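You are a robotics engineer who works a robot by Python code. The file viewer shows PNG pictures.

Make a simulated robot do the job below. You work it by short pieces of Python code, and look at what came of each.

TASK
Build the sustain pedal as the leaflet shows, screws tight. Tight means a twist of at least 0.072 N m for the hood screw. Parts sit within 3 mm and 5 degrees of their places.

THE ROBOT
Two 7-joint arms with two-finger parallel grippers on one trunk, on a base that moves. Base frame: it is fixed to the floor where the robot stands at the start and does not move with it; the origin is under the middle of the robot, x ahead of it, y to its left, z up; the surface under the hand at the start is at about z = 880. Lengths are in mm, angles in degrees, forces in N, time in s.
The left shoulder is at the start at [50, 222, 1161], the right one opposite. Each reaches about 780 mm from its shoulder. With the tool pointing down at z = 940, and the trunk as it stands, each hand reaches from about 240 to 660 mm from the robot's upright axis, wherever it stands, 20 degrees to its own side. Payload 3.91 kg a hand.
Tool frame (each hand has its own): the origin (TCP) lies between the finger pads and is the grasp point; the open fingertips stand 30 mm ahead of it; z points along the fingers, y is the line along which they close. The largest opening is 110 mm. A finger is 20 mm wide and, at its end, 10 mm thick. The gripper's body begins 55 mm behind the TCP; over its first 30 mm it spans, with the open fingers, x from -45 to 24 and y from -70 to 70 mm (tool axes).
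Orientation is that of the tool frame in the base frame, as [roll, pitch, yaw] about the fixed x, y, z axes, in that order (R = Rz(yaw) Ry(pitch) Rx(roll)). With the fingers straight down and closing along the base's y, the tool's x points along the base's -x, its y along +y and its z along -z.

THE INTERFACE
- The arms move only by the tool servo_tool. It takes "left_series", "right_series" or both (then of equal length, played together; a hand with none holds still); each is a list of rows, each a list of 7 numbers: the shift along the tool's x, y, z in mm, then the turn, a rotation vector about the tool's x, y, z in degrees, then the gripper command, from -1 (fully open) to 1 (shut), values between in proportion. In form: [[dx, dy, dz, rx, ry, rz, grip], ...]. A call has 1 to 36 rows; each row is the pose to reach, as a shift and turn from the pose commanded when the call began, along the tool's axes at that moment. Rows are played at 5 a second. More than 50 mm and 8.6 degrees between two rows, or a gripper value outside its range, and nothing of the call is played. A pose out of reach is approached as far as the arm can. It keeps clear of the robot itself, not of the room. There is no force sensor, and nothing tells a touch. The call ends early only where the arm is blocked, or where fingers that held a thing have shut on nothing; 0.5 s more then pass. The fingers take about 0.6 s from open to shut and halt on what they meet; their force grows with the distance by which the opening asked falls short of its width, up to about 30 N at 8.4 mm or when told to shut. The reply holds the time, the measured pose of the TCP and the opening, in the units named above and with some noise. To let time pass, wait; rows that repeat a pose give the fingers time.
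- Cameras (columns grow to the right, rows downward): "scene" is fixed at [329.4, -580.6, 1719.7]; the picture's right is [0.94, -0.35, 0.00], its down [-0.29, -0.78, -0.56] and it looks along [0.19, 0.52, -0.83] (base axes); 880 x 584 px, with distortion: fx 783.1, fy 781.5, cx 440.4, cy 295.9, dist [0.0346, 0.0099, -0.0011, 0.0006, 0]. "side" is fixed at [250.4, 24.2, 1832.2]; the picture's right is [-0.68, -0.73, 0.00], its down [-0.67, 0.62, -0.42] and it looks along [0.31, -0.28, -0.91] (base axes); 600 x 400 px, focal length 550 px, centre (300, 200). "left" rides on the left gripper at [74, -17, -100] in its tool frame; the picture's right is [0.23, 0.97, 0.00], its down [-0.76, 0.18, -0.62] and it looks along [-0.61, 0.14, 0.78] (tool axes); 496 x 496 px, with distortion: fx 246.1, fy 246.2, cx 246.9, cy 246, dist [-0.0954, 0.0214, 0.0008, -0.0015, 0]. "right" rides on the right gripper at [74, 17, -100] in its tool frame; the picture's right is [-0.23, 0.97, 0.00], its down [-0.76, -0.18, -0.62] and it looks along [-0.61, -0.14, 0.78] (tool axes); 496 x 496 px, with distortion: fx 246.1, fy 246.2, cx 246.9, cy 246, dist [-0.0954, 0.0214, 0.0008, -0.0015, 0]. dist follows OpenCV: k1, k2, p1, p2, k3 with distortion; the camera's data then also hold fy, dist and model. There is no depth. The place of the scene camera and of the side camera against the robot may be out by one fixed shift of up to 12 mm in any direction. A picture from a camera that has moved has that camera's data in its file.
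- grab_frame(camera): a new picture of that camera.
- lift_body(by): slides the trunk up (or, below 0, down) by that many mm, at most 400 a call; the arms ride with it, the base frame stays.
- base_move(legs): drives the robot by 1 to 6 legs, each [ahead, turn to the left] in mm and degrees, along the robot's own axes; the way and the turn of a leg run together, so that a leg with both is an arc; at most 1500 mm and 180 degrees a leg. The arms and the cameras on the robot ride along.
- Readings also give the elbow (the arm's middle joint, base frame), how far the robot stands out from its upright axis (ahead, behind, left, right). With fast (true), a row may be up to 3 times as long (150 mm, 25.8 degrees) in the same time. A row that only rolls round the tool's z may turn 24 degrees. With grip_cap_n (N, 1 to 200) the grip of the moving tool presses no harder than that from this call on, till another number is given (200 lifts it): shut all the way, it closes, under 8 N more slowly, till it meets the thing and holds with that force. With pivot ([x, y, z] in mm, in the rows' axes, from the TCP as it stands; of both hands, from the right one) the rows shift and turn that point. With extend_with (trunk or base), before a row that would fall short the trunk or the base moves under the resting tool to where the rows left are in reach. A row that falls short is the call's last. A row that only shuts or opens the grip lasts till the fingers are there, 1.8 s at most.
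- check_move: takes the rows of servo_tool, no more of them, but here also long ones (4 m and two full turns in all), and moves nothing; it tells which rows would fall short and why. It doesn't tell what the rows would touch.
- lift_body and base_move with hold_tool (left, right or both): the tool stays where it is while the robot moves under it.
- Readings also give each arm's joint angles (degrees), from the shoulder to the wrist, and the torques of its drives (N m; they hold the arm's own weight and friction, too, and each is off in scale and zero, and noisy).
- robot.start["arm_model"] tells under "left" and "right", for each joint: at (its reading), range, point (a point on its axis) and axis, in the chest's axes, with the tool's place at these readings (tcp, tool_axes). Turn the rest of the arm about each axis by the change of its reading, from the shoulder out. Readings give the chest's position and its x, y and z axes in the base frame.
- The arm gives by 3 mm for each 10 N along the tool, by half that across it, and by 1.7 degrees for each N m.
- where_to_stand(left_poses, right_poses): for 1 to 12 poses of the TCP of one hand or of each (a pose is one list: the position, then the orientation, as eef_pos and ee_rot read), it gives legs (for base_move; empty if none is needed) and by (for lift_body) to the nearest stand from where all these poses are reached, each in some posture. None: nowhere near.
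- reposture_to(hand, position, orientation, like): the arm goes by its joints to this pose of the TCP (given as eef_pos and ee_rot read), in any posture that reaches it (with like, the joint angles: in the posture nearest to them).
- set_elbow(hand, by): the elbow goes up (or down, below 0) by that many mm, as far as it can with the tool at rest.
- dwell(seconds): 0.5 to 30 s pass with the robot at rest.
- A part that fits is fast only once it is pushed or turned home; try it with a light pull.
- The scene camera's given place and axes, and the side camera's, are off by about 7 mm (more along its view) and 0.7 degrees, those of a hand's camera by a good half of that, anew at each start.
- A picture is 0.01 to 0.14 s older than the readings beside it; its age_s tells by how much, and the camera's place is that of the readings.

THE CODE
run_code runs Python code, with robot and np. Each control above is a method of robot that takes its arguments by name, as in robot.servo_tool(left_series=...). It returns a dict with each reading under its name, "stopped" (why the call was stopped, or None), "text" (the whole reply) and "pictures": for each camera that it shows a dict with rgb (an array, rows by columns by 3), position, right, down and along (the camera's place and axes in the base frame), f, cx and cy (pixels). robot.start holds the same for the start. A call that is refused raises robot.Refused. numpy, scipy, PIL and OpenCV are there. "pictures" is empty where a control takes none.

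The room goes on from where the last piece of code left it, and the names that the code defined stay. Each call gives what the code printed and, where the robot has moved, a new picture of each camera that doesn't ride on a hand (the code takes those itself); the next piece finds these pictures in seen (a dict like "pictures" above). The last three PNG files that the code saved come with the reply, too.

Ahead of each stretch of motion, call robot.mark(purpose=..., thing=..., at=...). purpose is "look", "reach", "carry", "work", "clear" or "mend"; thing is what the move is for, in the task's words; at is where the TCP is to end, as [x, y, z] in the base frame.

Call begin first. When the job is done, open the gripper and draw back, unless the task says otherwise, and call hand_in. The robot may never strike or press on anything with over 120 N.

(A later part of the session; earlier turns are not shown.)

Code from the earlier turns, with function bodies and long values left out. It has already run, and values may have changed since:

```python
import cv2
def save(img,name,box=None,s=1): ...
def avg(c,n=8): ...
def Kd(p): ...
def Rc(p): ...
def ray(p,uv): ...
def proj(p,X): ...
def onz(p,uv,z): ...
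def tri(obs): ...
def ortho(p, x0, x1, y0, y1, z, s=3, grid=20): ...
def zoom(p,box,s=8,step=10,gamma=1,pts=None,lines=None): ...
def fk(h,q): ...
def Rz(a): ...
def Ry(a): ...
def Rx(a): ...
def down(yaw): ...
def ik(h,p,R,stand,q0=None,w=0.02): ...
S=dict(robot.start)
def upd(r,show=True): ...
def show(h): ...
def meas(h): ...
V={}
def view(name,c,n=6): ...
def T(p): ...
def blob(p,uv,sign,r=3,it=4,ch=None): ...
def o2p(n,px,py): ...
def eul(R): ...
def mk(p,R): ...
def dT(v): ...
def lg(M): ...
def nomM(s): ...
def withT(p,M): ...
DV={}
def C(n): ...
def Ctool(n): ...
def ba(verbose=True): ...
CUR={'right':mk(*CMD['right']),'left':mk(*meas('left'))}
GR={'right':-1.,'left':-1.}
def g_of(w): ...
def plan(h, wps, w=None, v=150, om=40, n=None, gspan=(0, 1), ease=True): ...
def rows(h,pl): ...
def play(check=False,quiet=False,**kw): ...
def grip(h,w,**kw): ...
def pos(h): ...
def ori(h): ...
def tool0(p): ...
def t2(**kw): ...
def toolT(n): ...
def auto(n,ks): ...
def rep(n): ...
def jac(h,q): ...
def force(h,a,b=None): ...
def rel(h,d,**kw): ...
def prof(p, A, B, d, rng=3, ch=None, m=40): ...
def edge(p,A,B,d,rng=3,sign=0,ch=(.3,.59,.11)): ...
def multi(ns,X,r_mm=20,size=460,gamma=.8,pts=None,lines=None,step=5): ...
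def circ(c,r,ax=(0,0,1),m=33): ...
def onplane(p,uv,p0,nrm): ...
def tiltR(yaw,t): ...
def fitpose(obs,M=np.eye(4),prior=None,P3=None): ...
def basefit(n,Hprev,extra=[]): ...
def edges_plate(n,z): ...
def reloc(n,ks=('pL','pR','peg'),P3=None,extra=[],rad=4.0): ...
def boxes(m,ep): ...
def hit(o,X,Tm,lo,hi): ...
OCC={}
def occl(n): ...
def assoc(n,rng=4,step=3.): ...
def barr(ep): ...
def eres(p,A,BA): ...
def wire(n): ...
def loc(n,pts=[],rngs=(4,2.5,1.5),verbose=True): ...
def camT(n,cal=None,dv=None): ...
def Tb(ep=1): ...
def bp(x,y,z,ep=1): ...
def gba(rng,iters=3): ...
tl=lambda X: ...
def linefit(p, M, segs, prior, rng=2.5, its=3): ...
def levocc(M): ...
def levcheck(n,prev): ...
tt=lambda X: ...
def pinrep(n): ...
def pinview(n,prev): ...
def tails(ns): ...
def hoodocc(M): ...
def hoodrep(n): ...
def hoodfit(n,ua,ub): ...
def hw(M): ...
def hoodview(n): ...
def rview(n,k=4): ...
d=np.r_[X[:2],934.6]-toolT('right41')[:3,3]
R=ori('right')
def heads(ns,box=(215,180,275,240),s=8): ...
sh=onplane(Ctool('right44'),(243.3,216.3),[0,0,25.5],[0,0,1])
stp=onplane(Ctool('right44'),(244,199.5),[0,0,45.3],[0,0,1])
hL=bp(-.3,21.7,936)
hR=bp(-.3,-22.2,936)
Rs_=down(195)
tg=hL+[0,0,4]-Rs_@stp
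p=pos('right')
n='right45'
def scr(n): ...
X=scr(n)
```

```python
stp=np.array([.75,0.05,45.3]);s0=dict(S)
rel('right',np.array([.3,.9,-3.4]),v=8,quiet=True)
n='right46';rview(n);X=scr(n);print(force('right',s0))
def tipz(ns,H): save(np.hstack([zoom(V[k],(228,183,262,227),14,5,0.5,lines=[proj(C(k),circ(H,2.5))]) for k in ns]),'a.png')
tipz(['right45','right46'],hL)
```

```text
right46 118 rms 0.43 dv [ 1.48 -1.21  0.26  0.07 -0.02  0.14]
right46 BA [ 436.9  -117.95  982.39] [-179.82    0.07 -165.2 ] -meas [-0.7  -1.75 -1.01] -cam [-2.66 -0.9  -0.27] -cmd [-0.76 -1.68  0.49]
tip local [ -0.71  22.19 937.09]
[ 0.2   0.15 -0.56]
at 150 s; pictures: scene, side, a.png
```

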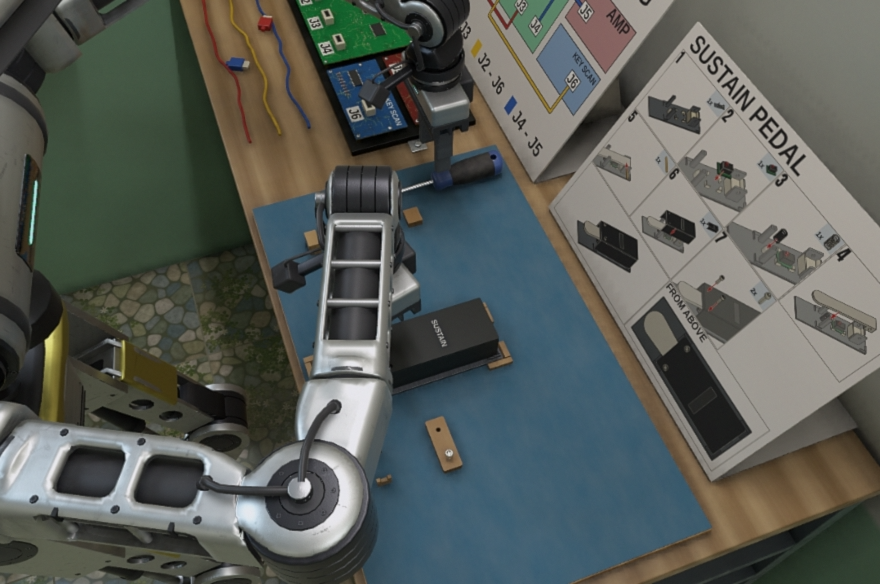

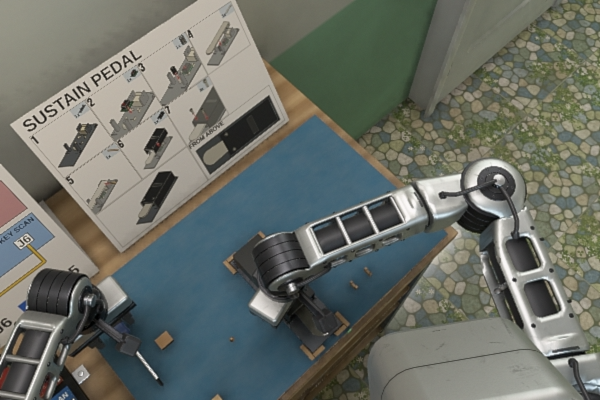

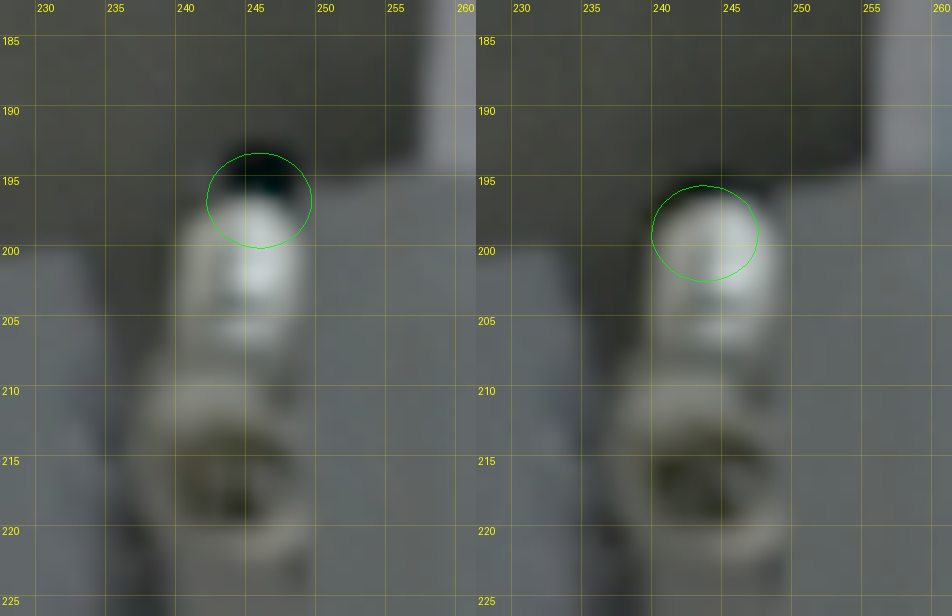

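```python
k=47
for dz,dxy in[(-3.5,[.15,-.3]),(-3,[.2,.1]),(-3,[0,0]),(-3,[0,0])]:
    z0=X[2]
    rel('right',np.array([*dxy,dz]),v=8,quiet=True)
    n='right%d'%k;k+=1;rview(n);X=scr(n);F=force('right',s0);print(F)
    if z0-X[2]<-dz-1.0 or F[2]<-2.5: break
tipz(['right46',n],hL)
```

```text
right47 117 rms 0.48 dv [ 1.3  -1.08 -0.13  0.17 -0.03  0.1 ]
right47 BA [ 436.69 -117.82  978.33] [-179.8     0.05 -165.22] -meas [-0.11 -1.22 -0.17] -cam [-2.46 -1.95  1.13] -cmd [-1.11 -1.24 -0.07]
tip local [ -0.92  22.32 933.03]
[-0.27 -0.12 -0.14]
right48 111 rms 0.46 dv [ 1.09 -1.1   0.08  0.15  0.    0.08]
right48 BA [ 437.58 -117.71  974.51] [-179.82    0.02 -165.22] -meas [-0.42 -1.91  0.71] -cam [-2.14 -0.44 -0.06] -cmd [-0.43 -1.23 -0.89]
tip local [ -0.07  22.43 929.21]
[-0.45  0.24 -0.01]
right49 113 rms 0.48 dv [ 1.4  -0.51  0.16  0.15 -0.04  0.07]
right49 BA [ 437.25 -117.73  972.27] [-179.83    0.06 -165.21] -meas [-1.15 -0.63 -0.43] -cam [-2.27 -0.49  0.31] -cmd [-0.76 -1.26 -0.13]
tip local [ -0.37  22.42 926.97]
[-0.29  0.12 -0.21]
right50 111 rms 0.53 dv [ 1.36 -0.79 -0.    0.13 -0.06  0.09]
right50 BA [ 436.98 -117.94  969.46] [-179.88    0.07 -165.21] -meas [-1.52 -1.14  0.06] -cam [-0.44 -0.33 -0.23] -cmd [-1.03 -1.47  0.06]
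tip local [ -0.64  22.25 924.16]
[-0.17 -0.45 -0.29]
at 154 s; pictures: scene, side, a.png
```

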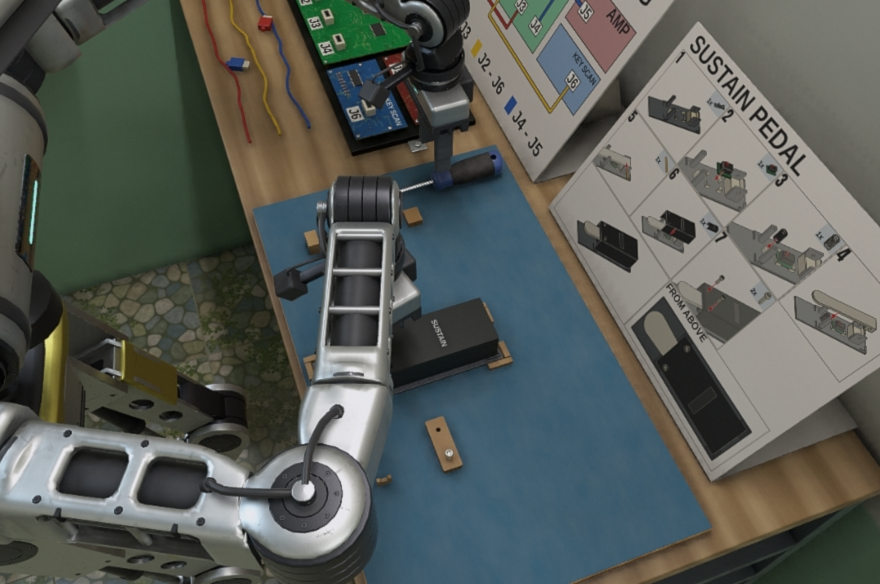

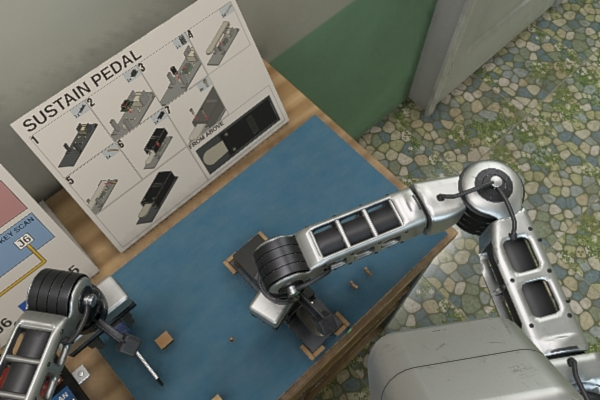

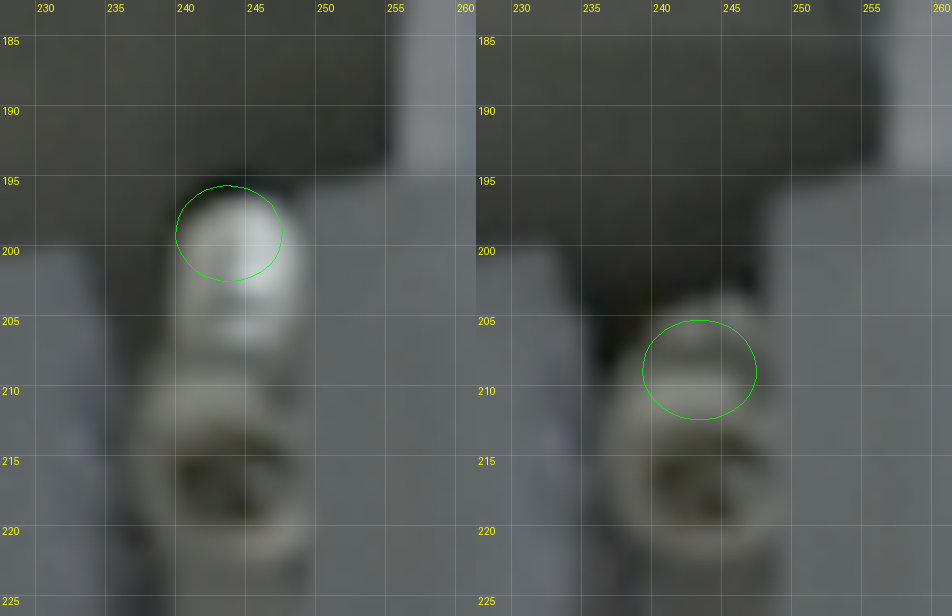

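```python
rel('right',np.array([.2,-.1,-2.0]),v=6,quiet=True)
n='right51';rview(n);X=scr(n);print(force('right',s0),S['right_joint torques'],S['right_width'])
tipz(['right50',n],hL)
```

```text
right51 111 rms 0.54 dv [ 1.43 -0.43  0.03  0.15 -0.05  0.09]
right51 BA [ 436.87 -117.9   967.72] [-179.83    0.07 -165.2 ] -meas [-0.73 -0.6  -0.48] -cam [-2.24 -0.05  0.16] -cmd [-1.34 -1.33  0.32]
tip local [ -0.74  22.25 922.42]
[ 0.67 -0.33 -1.15] [9.71, 0.02, 4.51, -0.35, -0.23, -0.02, -0.02] 8.1
at 155 s; pictures: scene, side, a.png
```

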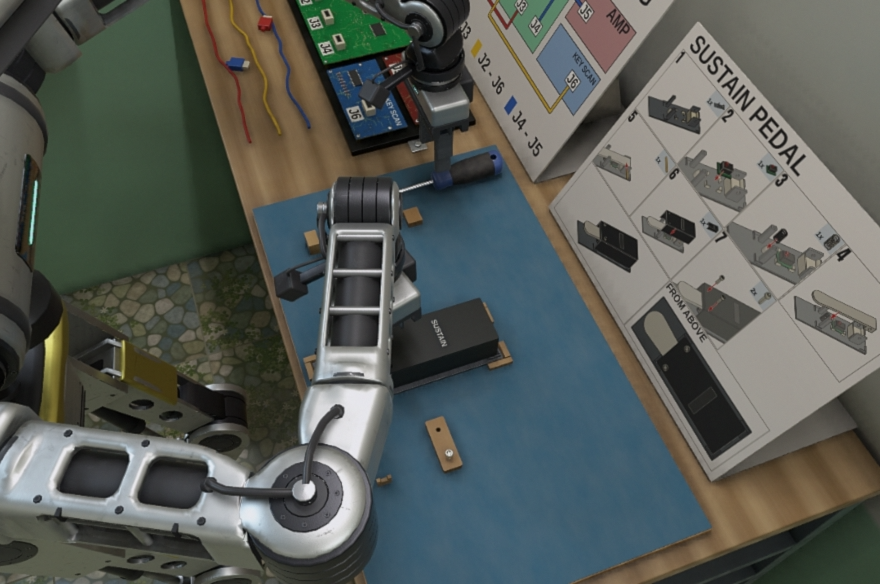

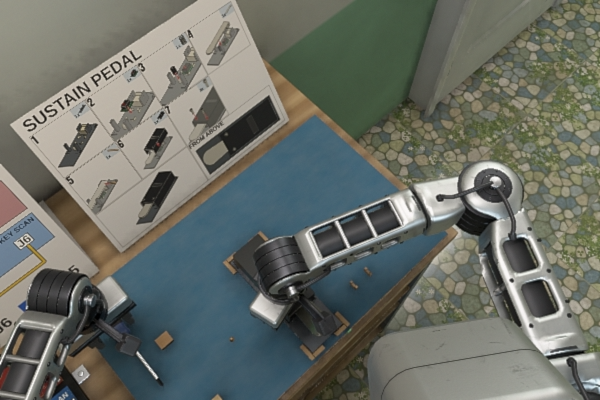

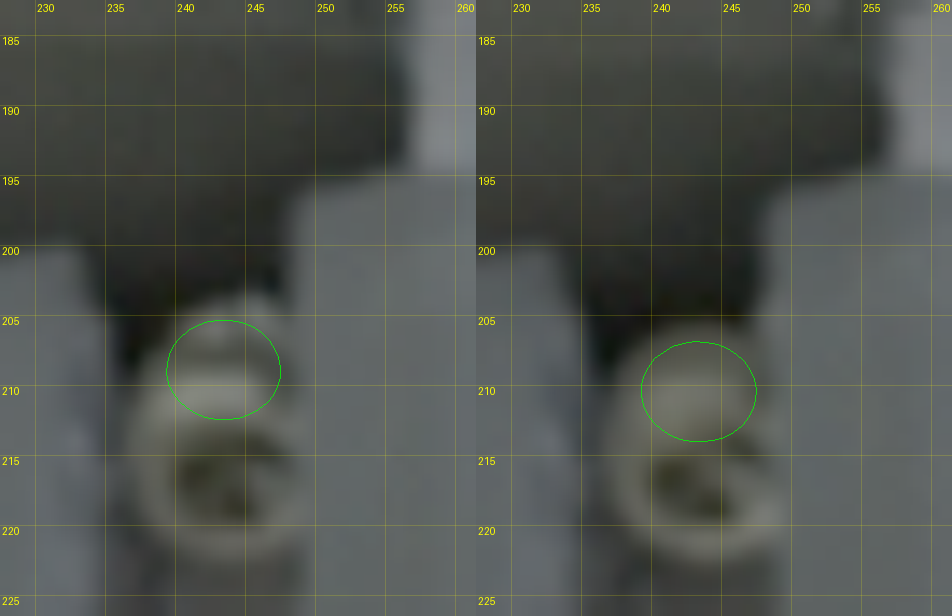

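```python
robot.mark(purpose='clear',thing='hood screw',at=[437,-118,985])
p=pos('right');R=ori('right')
play(right=[(mk(p+[0,0,.4],R),g_of(18))],quiet=True);print(S['right_width']);assert S['right_width']>14
play(right=plan('right',[(p+[0,0,14],None)],v=50),quiet=True)
n='right52';rview(n,6)
save(zoom(V[n],(160,160,280,230),10,10,0.5,lines=[proj(C(n),circ(hL+[0,0,z],4)) for z in(0,6)]),'a.png')
```

```text
18.1
right52 120 rms 0.49 dv [ 1.57 -0.78  0.24  0.19 -0.03  0.08]
right52 BA [ 436.94 -117.88  981.04] [-179.79    0.04 -165.2 ] -meas [-0.86 -1.08 -0.46] -cam [-2.36 -1.    0.46] -cmd [-1.26 -1.3  -0.36]
at 156 s; pictures: scene, side, a.png
```

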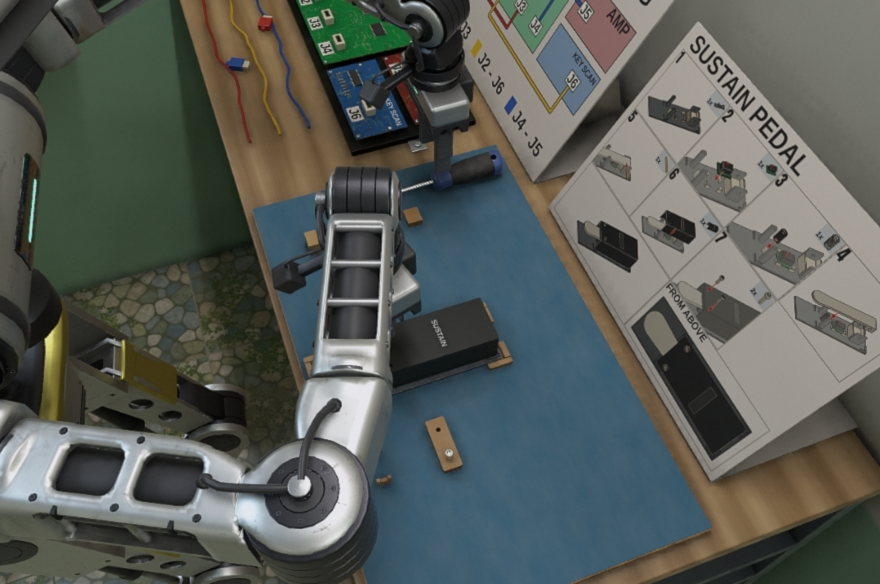

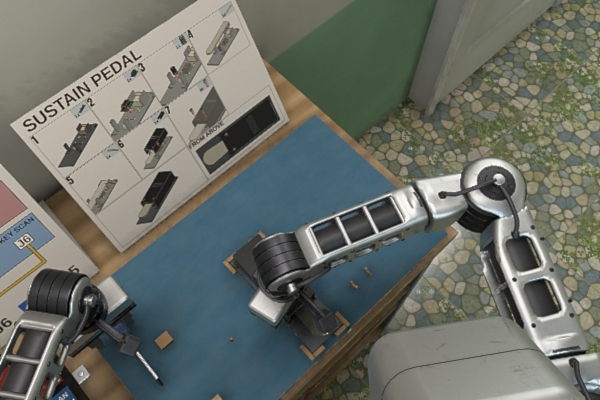

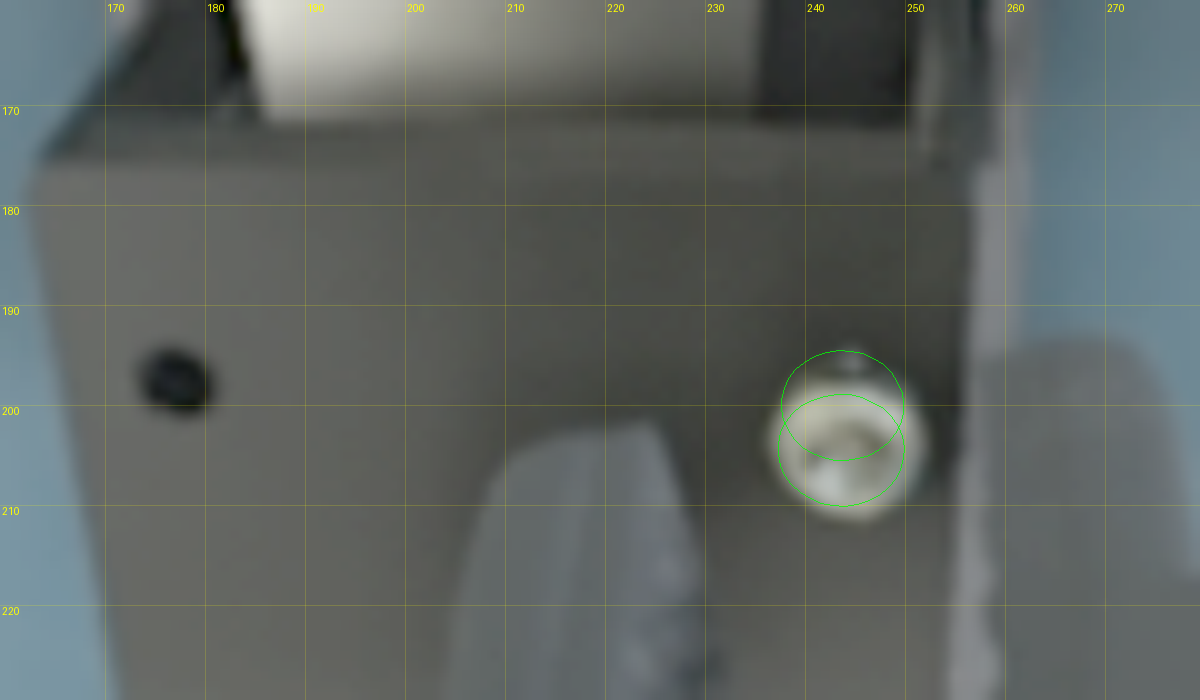

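```python
robot.mark(purpose='reach',thing='hood screw',at=[466.6,-272,935])
play(right=plan('right',[([450,-185,988],down(185)),([465,-260,968],down(172)),([467.3,-270.8,950],down(170))],v=120,om=42,w=18),quiet=True)
n='right53';rview(n,6);view('scene53','scene');view('side53','side')
save(zoom(V[n],(200,170,290,240),8,10,0.7,pts=proj(C(n),[[466.7,-272.2,909.3]])),'a.png')
save(multi(['scene53','side53'],hL+[0,-20,3],40,600,.6,pts=[hL+[0,0,6.5]]),'b.png')
```

```text
right53 42 rms 0.43 dv [ 0.08 -0.23 -0.52 -0.01  0.02  0.02]
right53 BA [ 467.71 -271.8   950.  ] [179.98  -0.11 170.07] -meas [0.41 0.3  0.9 ] -cam [-2.27  0.32  0.78] -cmd [ 0.41 -1.    0.  ]
at 159 s; pictures: scene, side, a.png, b.png
```

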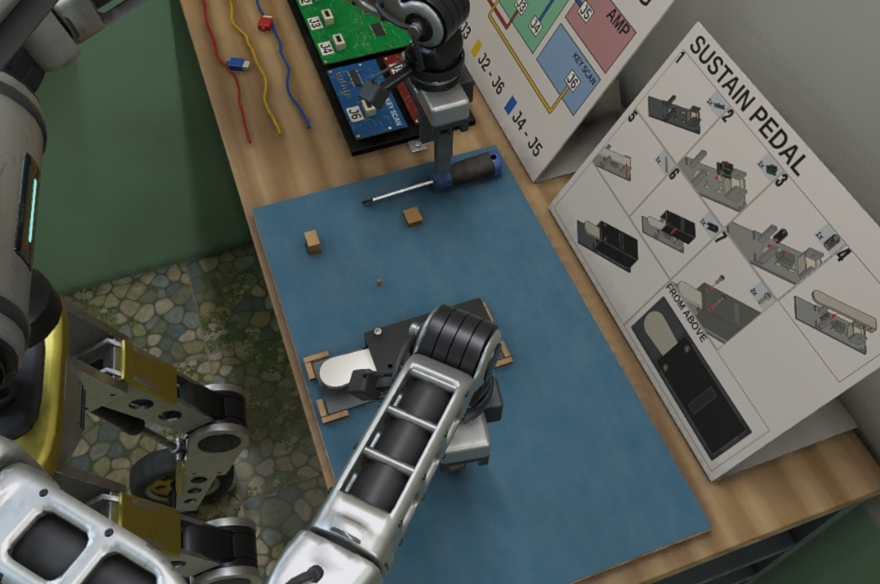

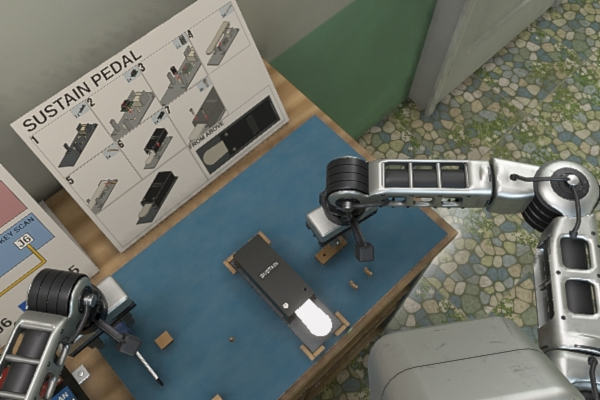

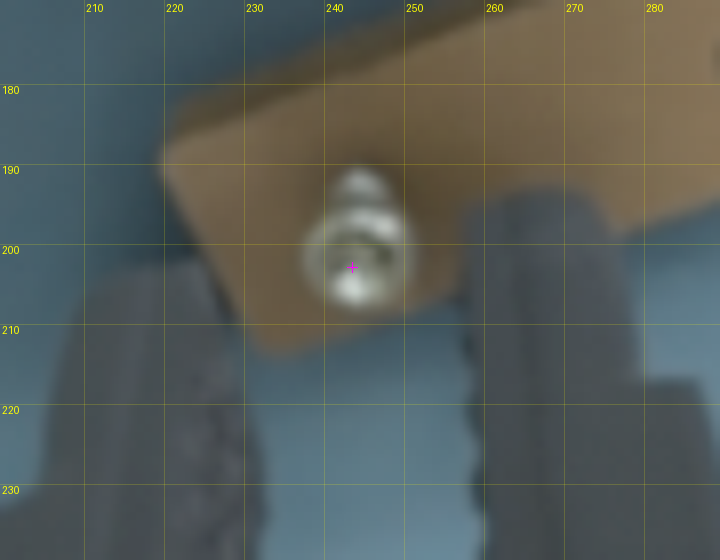

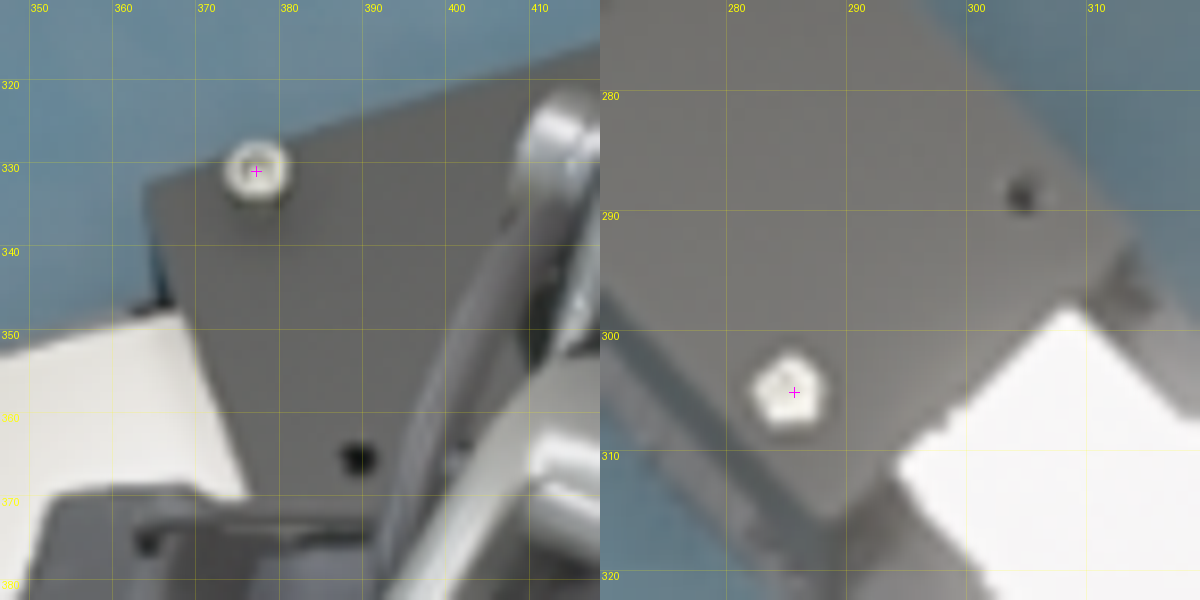

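```python
X=onz(C('right53'),(244.3,202.5),909.3);d=np.r_[X[:2],934.7]-toolT('right53')[:3,3]+ori('right')[:,1]*.5;print(X,d)
p=pos('right')
play(right=plan('right',[(p+d*[.8,.8,.5],None),(p+d*[.8,.8,1],None)],v=35),quiet=True)
n='right54';rview(n)
e=np.r_[X[:2],934.7]-toolT(n)[:3,3]+ori('right')[:,1]*.5;print(e)
p=pos('right')+e*.7;R=ori('right')
play(right=[(mk(p,R),GR['right']),(mk(p,R),1.)],grip_cap_n=20,quiet=True);print(S['right_width'])
n='right55';rview(n)
assert 6.5<S['right_width']<9.5
robot.mark(purpose='carry',thing='hood screw',at=[437,-162.5,968])
play(right=plan('right',[(p+[0,0,20],None)],v=30),quiet=True);print(S['right_width'])
n='right56';rview(n)
heads(['right44','right55','right56'],(222,185,268,230),10)
```

```text
[ 466.64 -271.64  909.3 ] [ -0.99   0.65 -15.3 ]
right54 35 rms 0.39 dv [ 1.49 -0.35 -1.04 -0.07  0.06  0.07]
right54 BA [ 465.46 -270.64  935.1 ] [179.91  -0.2  170.11] -meas [-1.44 -0.64  1.6 ] -cam [-2.63  1.51  1.21] -cmd [-1.05 -0.36  0.41]
[ 1.27 -0.51 -0.4 ]
7.9
right55 38 rms 0.36 dv [ 1.39 -0.32 -1.36 -0.07  0.09  0.1 ]
right55 BA [ 466.01 -270.67  935.63] [179.92  -0.18 169.82] -meas [-0.99 -0.17  1.43] -cam [-2.36  0.04  1.51] -cmd [-1.38 -0.03  1.22]
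7.9
right56 40 rms 0.56 dv [ 1.45 -0.73 -1.24 -0.05  0.04  0.12]
right56 BA [ 466.85 -271.76  955.84] [179.96  -0.15 169.81] -meas [-1.55 -0.66  0.94] -cam [-3.61  1.22  1.44] -cmd [-0.54 -1.12  1.43]
at 162 s; pictures: scene, side, a.png
```

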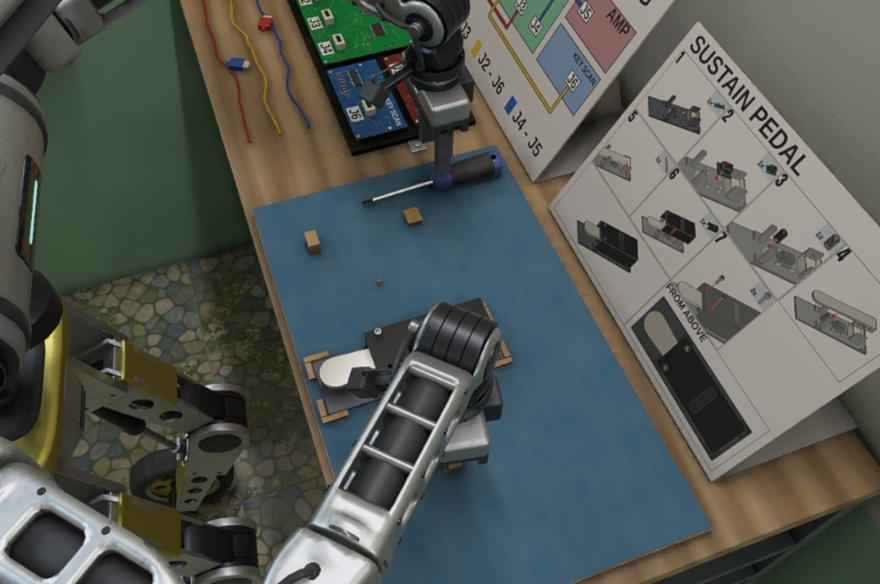

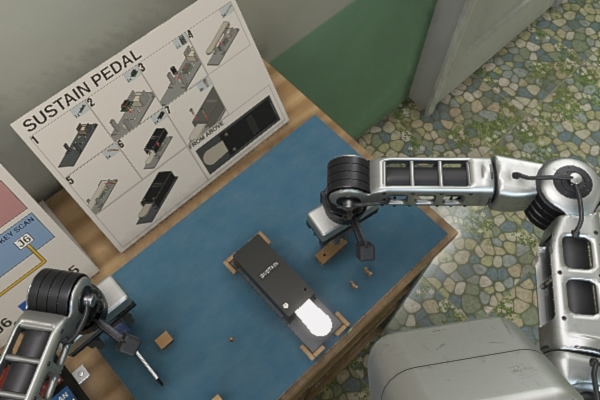

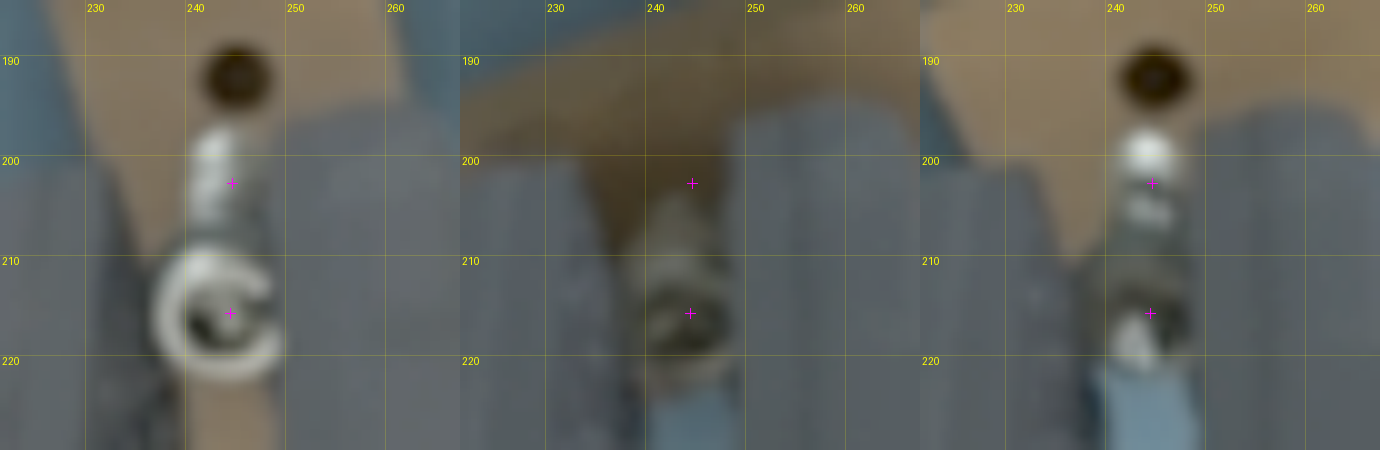

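```python
stp=np.array([.4,0.0,45.6])
hR=(onz(C('right52'),blob(V['right52'],(177.3,197.8),-1,6),936)+bp(0,-22,936))/2;print(tl(hR))
Rs_=down(180);tg=hR+[0,0,2]-Rs_@stp-[-.9,-1.5,.1]
p=pos('right')
play(right=plan('right',[(p+[-3,12,33],None),([441,-178,998],down(179)),(tg+[0,0,6],Rs_),(tg,None)],v=80,om=41),quiet=True)
n='right57';rview(n);X=scr(n);s0=dict(S)
tipz(['right46',n],hR)
```

```text
[ -0.39 -21.8  936.  ]
right57 126 rms 0.52 dv [ 0.95 -0.66 -0.04  0.09 -0.04  0.02]
right57 BA [ 436.77 -161.12  983.63] [-179.87    0.16  180.  ] -meas [-0.63 -1.12  0.33] -cam [-1.12 -0.26 -0.71] -cmd [-1.17 -0.4   0.13]
tip local [ -0.54 -20.81 938.03]
at 165 s; pictures: scene, side, a.png
```

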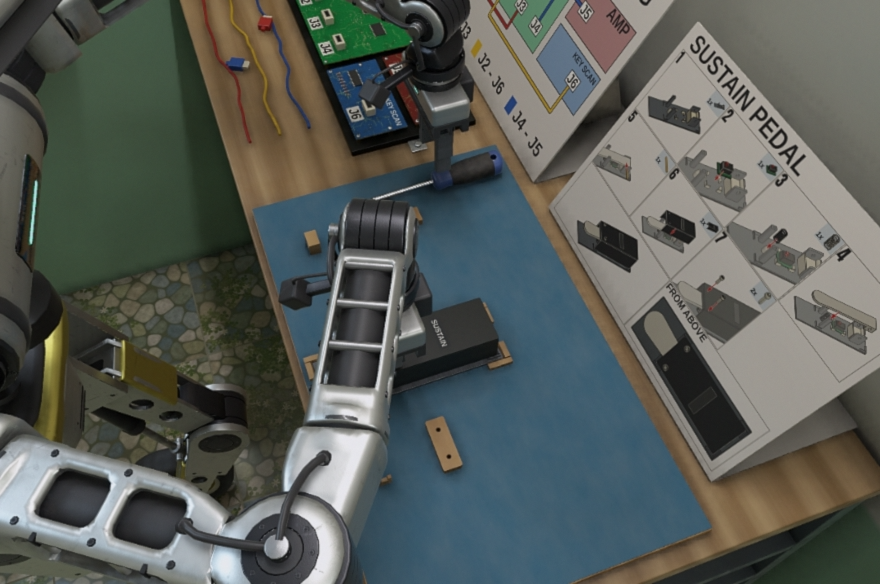

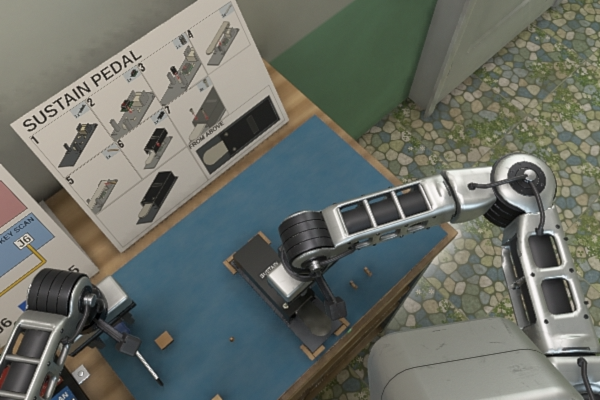

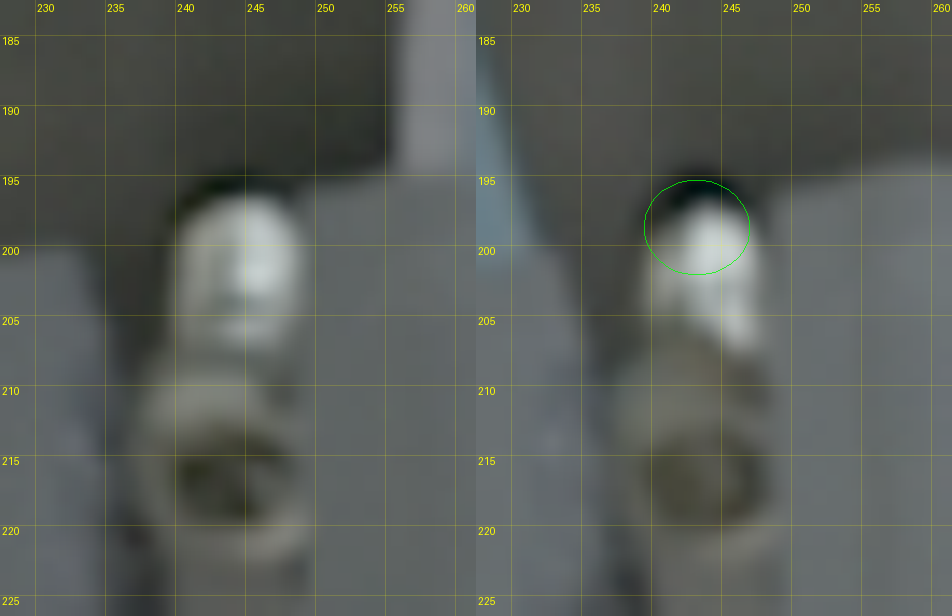

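```python
import inspect
print(pos('right'), ori('right') if callable(ori) else None)
print(CUR['right'], GR['right'])
print(pos('left'), CUR['left'], GR['left'])
print({k:v for k,v in S.items() if k not in('pictures','text','arm_model')})
```

```text
[ 437.94 -160.72  983.5 ] [[-1.  0.  0.]
 [ 0.  1.  0.]
 [ 0.  0. -1.]]
[[  -1.      0.      0.    437.94]
 [   0.      1.      0.   -160.72]
 [   0.      0.     -1.    983.5 ]
 [   0.      0.      0.      1.  ]] 1.0
[590. 114. 985.] [[ -1.  -0.   0. 590.]
 [ -0.   1.   0. 114.]
 [ -0.   0.  -1. 985.]
 [  0.   0.   0.   1.]] 0.1636363636363637
{'stopped': None, 't': 164.9, 'left_eef_pos': [589.8, 111.8, 984.1], 'left_ee_rot': [-179.7, 0.2, -179.8], 'left_width': 45.8, 'left_joint angles': [102.4, 34.6, -107.1, 80.1, -78.1, 81.8, -128.3], 'left_joint torques': [12.48, -1.85, 5.96, -1.23, 0.18, 0.11, 0.0], 'left_elbow': [399.3, 322.8, 1211.1], 'right_eef_pos': [437.4, -160.0, 983.3], 'right_ee_rot': [-179.9, 0.2, -179.9], 'right_width': 7.9, 'right_joint angles': [93.2, 33.1, -91.5, 106.3, -87.4, 89.5, -115.3], 'right_joint torques': [9.62, 0.34, 4.93, -0.18, -0.02, -0.05, -0.07], 'right_elbow': [298.0, -409.8, 1175.9], 'trunk travel left (down, up)': [-403.0, 79.0], 'robot x, y, heading': [42.4, -1.0, -8.2], 'stands out': [571.0, 293.0, 446.0, 425.0], 'chest position': [43.6, -3.5, 1161.4], 'chest axes': [[0.9893, -0.146, 0.0], [0.146, 0.9893, 0.0], [0.0, 0.0, 1.0]], 'stopped in leg 1': "the robot was blocked (the scanner: something stands in the base's way); the commanded pose is now the measured one", "right joints allow a turn about the tool's z of": [290.0, -50.0], "left joints allow a turn about the tool's z of": [40.0, -310.0]}
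at 165 s; pictures: none, as the robot has not moved
```

```python
s0=dict(S)
p=pos('right')
pl=plan('right',[(p+[.1,-.9,-1],None),(p+[.1,-.9,-5],None)],v=12)
play(right=pl)
print(force('right',s0))
rview('right58'); scr('right58')
save(multi(['right57','right58'],np.array([436.7,-162.2,940]),25,500),'a.png')
```

```text
right t 166.0 pos [437.1, -162.4, 978.0] rot [-179.9, 0.2, -179.9] w 7.9 
  q [92.6, 33.2, -91.8, 106.4, -88.1, 89.0, -115.3] tq [9.5, 0.38, 4.8, -0.13, -0.02, -0.06, -0.04] chest [43.7, -3.5, 1161.4]
  meas-cmd [-0.94 -0.78 -0.5 ] [-0.1 -0.2  0.1]
[-0.    0.04 -0.42]
right58 116 rms 0.54 dv [ 1.13  0.1   0.18  0.09 -0.07  0.01]
right58 BA [ 437.02 -161.7   978.17] [-179.86    0.2  -180.  ] -meas [-0.08  0.7   0.17] -cam [-3.4  -0.77 -0.58] -cmd [-1.03 -0.08 -0.33]
tip local [ -0.26 -21.4  932.57]
at 166 s; pictures: scene, side, a.png
```

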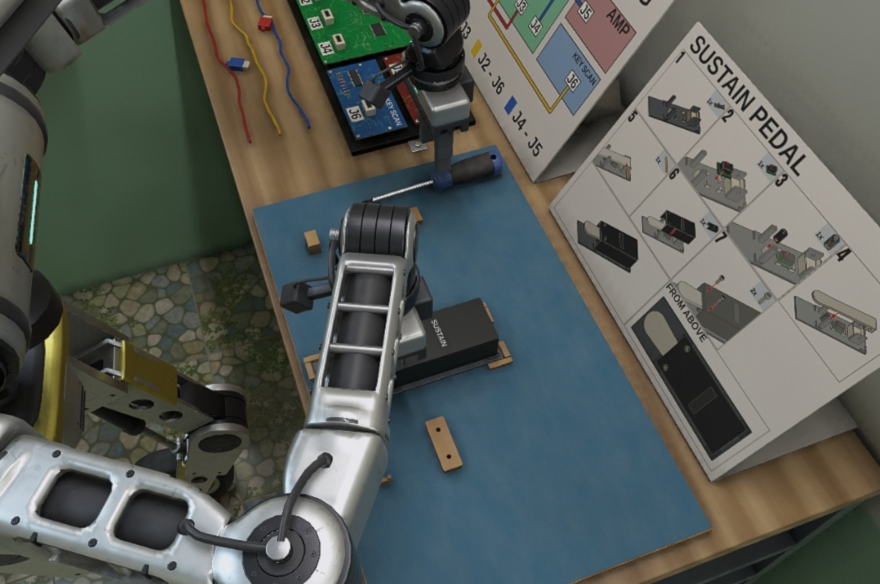

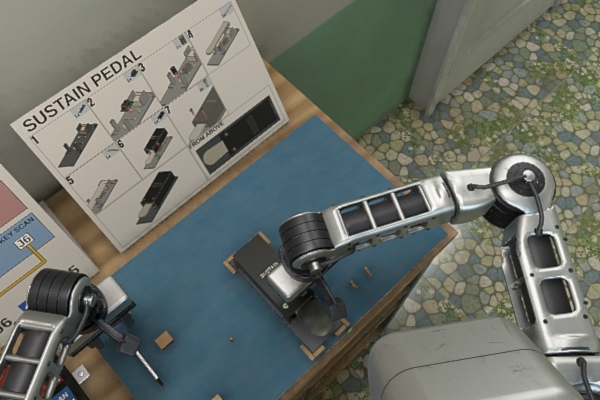

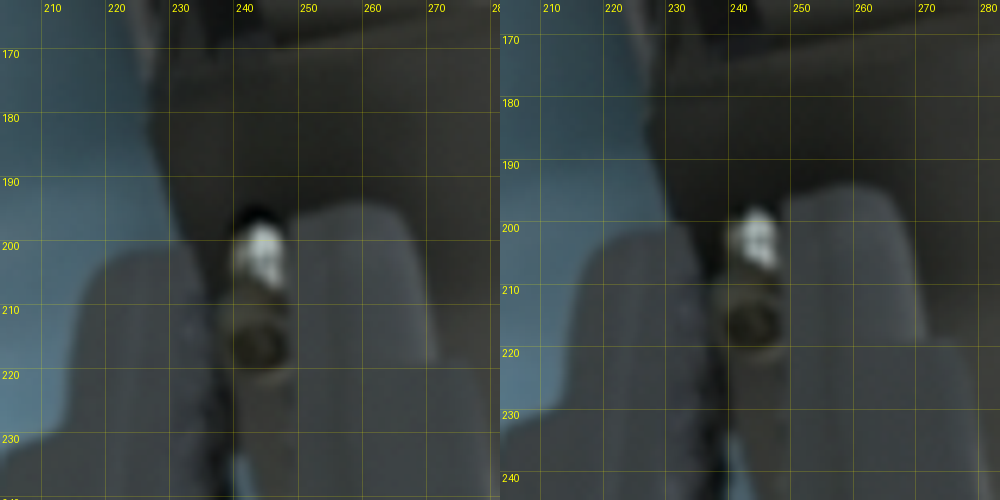

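```python
s0=dict(S)
rel('right',np.array([0,0,-10.0]),v=14)
print(force('right',s0))
rview('right59'); scr('right59')
save(multi(['right58','right59'],np.array([436.7,-162.2,940]),25,500),'a.png')
```

```text
right t 167.4 pos [437.5, -161.9, 967.3] rot [179.7, -0.1, -179.9] w 7.9 
  q [91.6, 33.5, -92.4, 106.6, -89.2, 87.9, -115.4] tq [9.86, 0.78, 4.66, -1.18, -0.46, 0.34, -0.06] chest [43.8, -3.2, 1161.4]
  meas-cmd [-0.54 -0.28 -1.2 ] [0.3 0.1 0.1]
[ 1.38 -2.8   0.29]
right59 107 rms 0.5 dv [ 1.81 -0.24 -0.16  0.15 -0.08 -0.06]
right59 BA [ 436.34 -161.96  968.14] [ 180.      0.08 -179.91] -meas [-1.16 -0.06  0.84] -cam [-3.36 -0.41 -0.14] -cmd [-1.7  -0.34 -0.36]
tip local [ -1.03 -21.54 922.54]
at 167 s; pictures: scene, side, a.png
```

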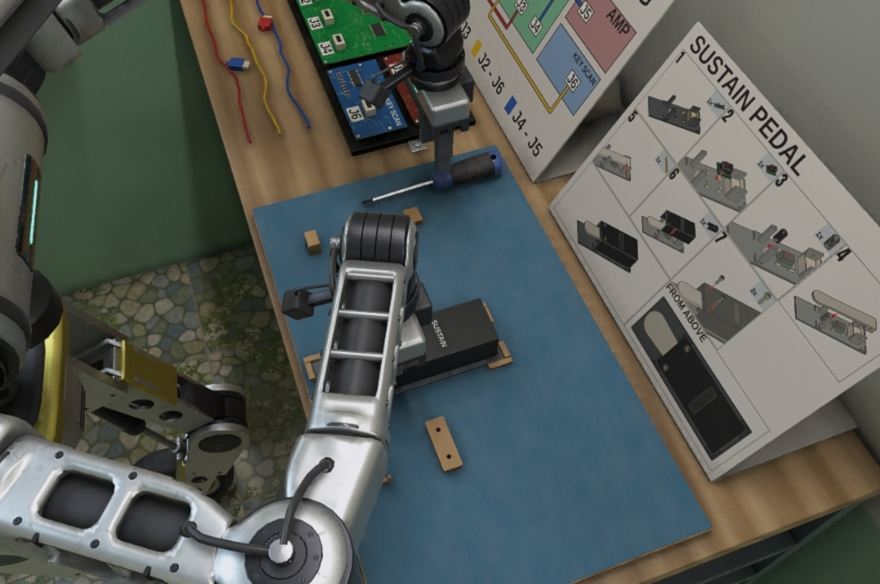

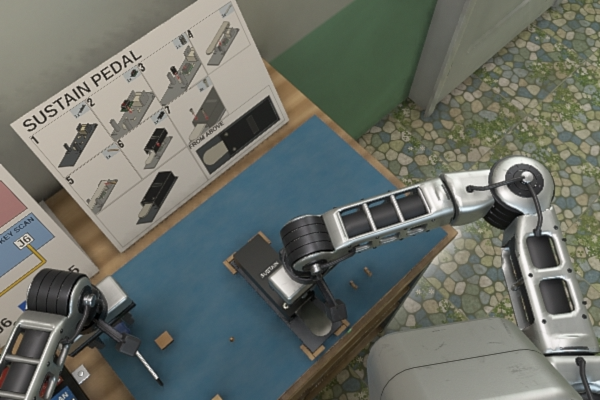

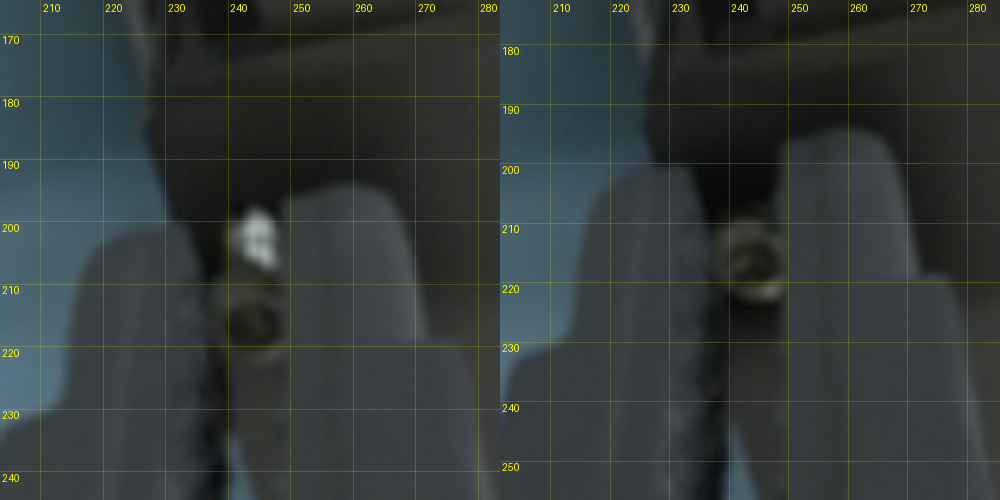

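```python
robot.mark(purpose='clear',thing='hood screw',at=[438,-161.6,1000])
grip('right',18)
print(S['right_width'])
if S['right_width']>15:
    rel('right',np.array([0,0,22.0]),v=60)
    rview('right60')
    save(multi(['right59','right60'],np.array([436.7,-140.2,940]),45,500),'a.png')
```

```text
right t 168.1 pos [439.1, -162.3, 968.7] rot [179.7, -0.1, -179.9] w 18.3 
  q [91.6, 33.6, -92.4, 106.4, -89.1, 88.0, -115.7] tq [10.16, -0.06, 4.92, -0.4, 0.08, 0.05, 0.01] chest [43.7, -3.4, 1161.4]
  meas-cmd [ 1.06 -0.68  0.2 ] [0.3 0.1 0.1]
18.3
right t 169.2 pos [438.7, -161.7, 990.2] rot [179.7, 0.0, -179.9] w 18.3 
  q [93.7, 33.6, -90.6, 106.5, -86.7, 90.3, -115.5] tq [9.69, 0.18, 4.86, -0.65, 0.03, 0.01, -0.09] chest [43.6, -3.5, 1161.4]
  meas-cmd [ 0.66 -0.08 -0.3 ] [0.3 0.  0.1]
right60 131 rms 0.45 dv [ 2.05 -0.68 -0.89  0.07 -0.11  0.01]
right60 BA [ 436.28 -162.62  991.31] [ 179.93    0.13 -179.98] -meas [-2.42 -0.92  1.11] -cam [-1.88  0.46  0.61] -cmd [-1.77 -1.01  0.81]
at 169 s; pictures: scene, side, a.png
```

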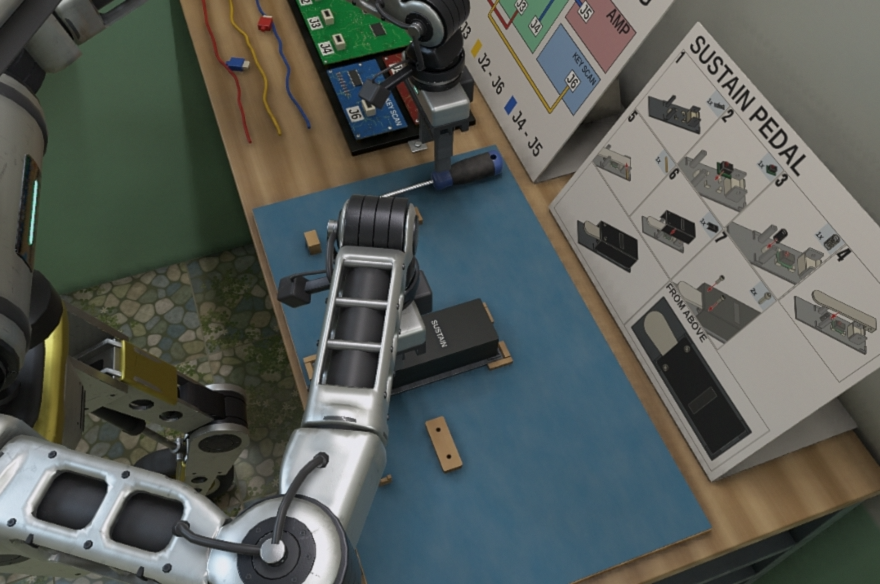

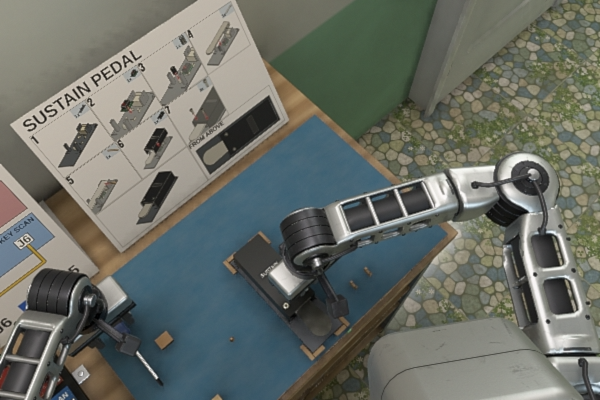

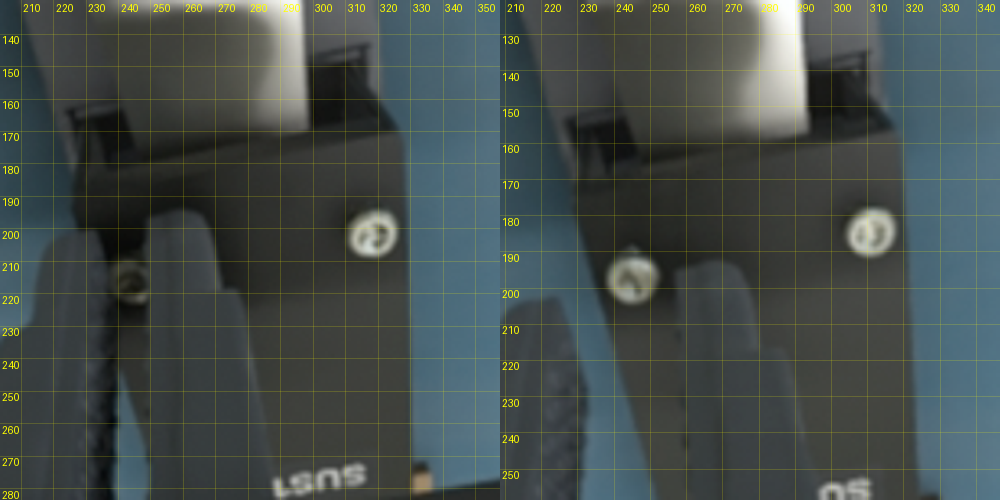

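```python
p=view('right61','right',24); DV['right61']=DV['right60'].copy(); V['right61']['tool']=V['right60']['tool']
OCC['right61']=OCC['right60']; loc('right61'); rep('right61')
a=multi(['right61'],np.array([436.7,-162.2,941]),9,500,pts=[np.array([436.7,-162.2,z]) for z in (936,942.5)])
b=multi(['right61'],np.array([436.7,-118.7,941]),9,500,pts=[np.array([436.7,-118.7,z]) for z in (936,942.5)])
save(np.hstack([np.array(a),np.array(b)]),'a.png')
```

```text
right61 131 rms 0.45 dv [ 2.07 -0.68 -0.88  0.07 -0.12  0.01]
right61 BA [ 436.26 -162.63  991.29] [ 179.93    0.14 -179.97] -meas [-2.44 -0.93  1.09] -cam [-1.9   0.45  0.6 ] -cmd [-1.78 -1.01  0.79]
at 169 s; pictures: a.png
```

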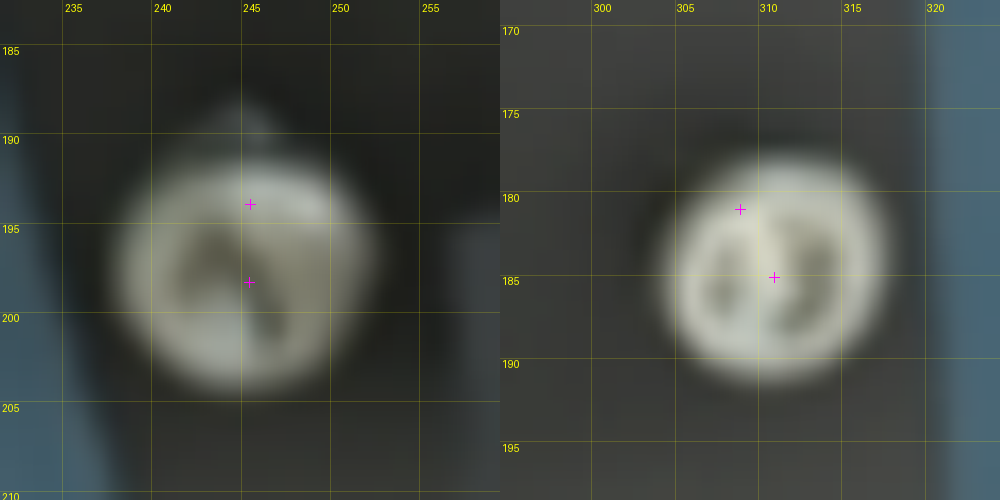

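```python
view('left33','left',10); view('scene54','scene',10); view('side54','side',10)
save(cv2.resize(V['left33']['rgb'],None,fx=2,fy=2,interpolation=cv2.INTER_CUBIC),'a.png')
a=ortho(C('scene54'),470,700,75,145,904,4,10); b=ortho(C('left33'),470,700,75,145,904,4,10); c=ortho(C('side54'),470,700,75,145,904,4,10)
save(np.hstack([a,b,c]),'b.png')
save(zoom(V['scene54'],(620,200,860,460),4,0),'c.png')
```

```text
at 169 s; pictures: a.png, b.png, c.png
```

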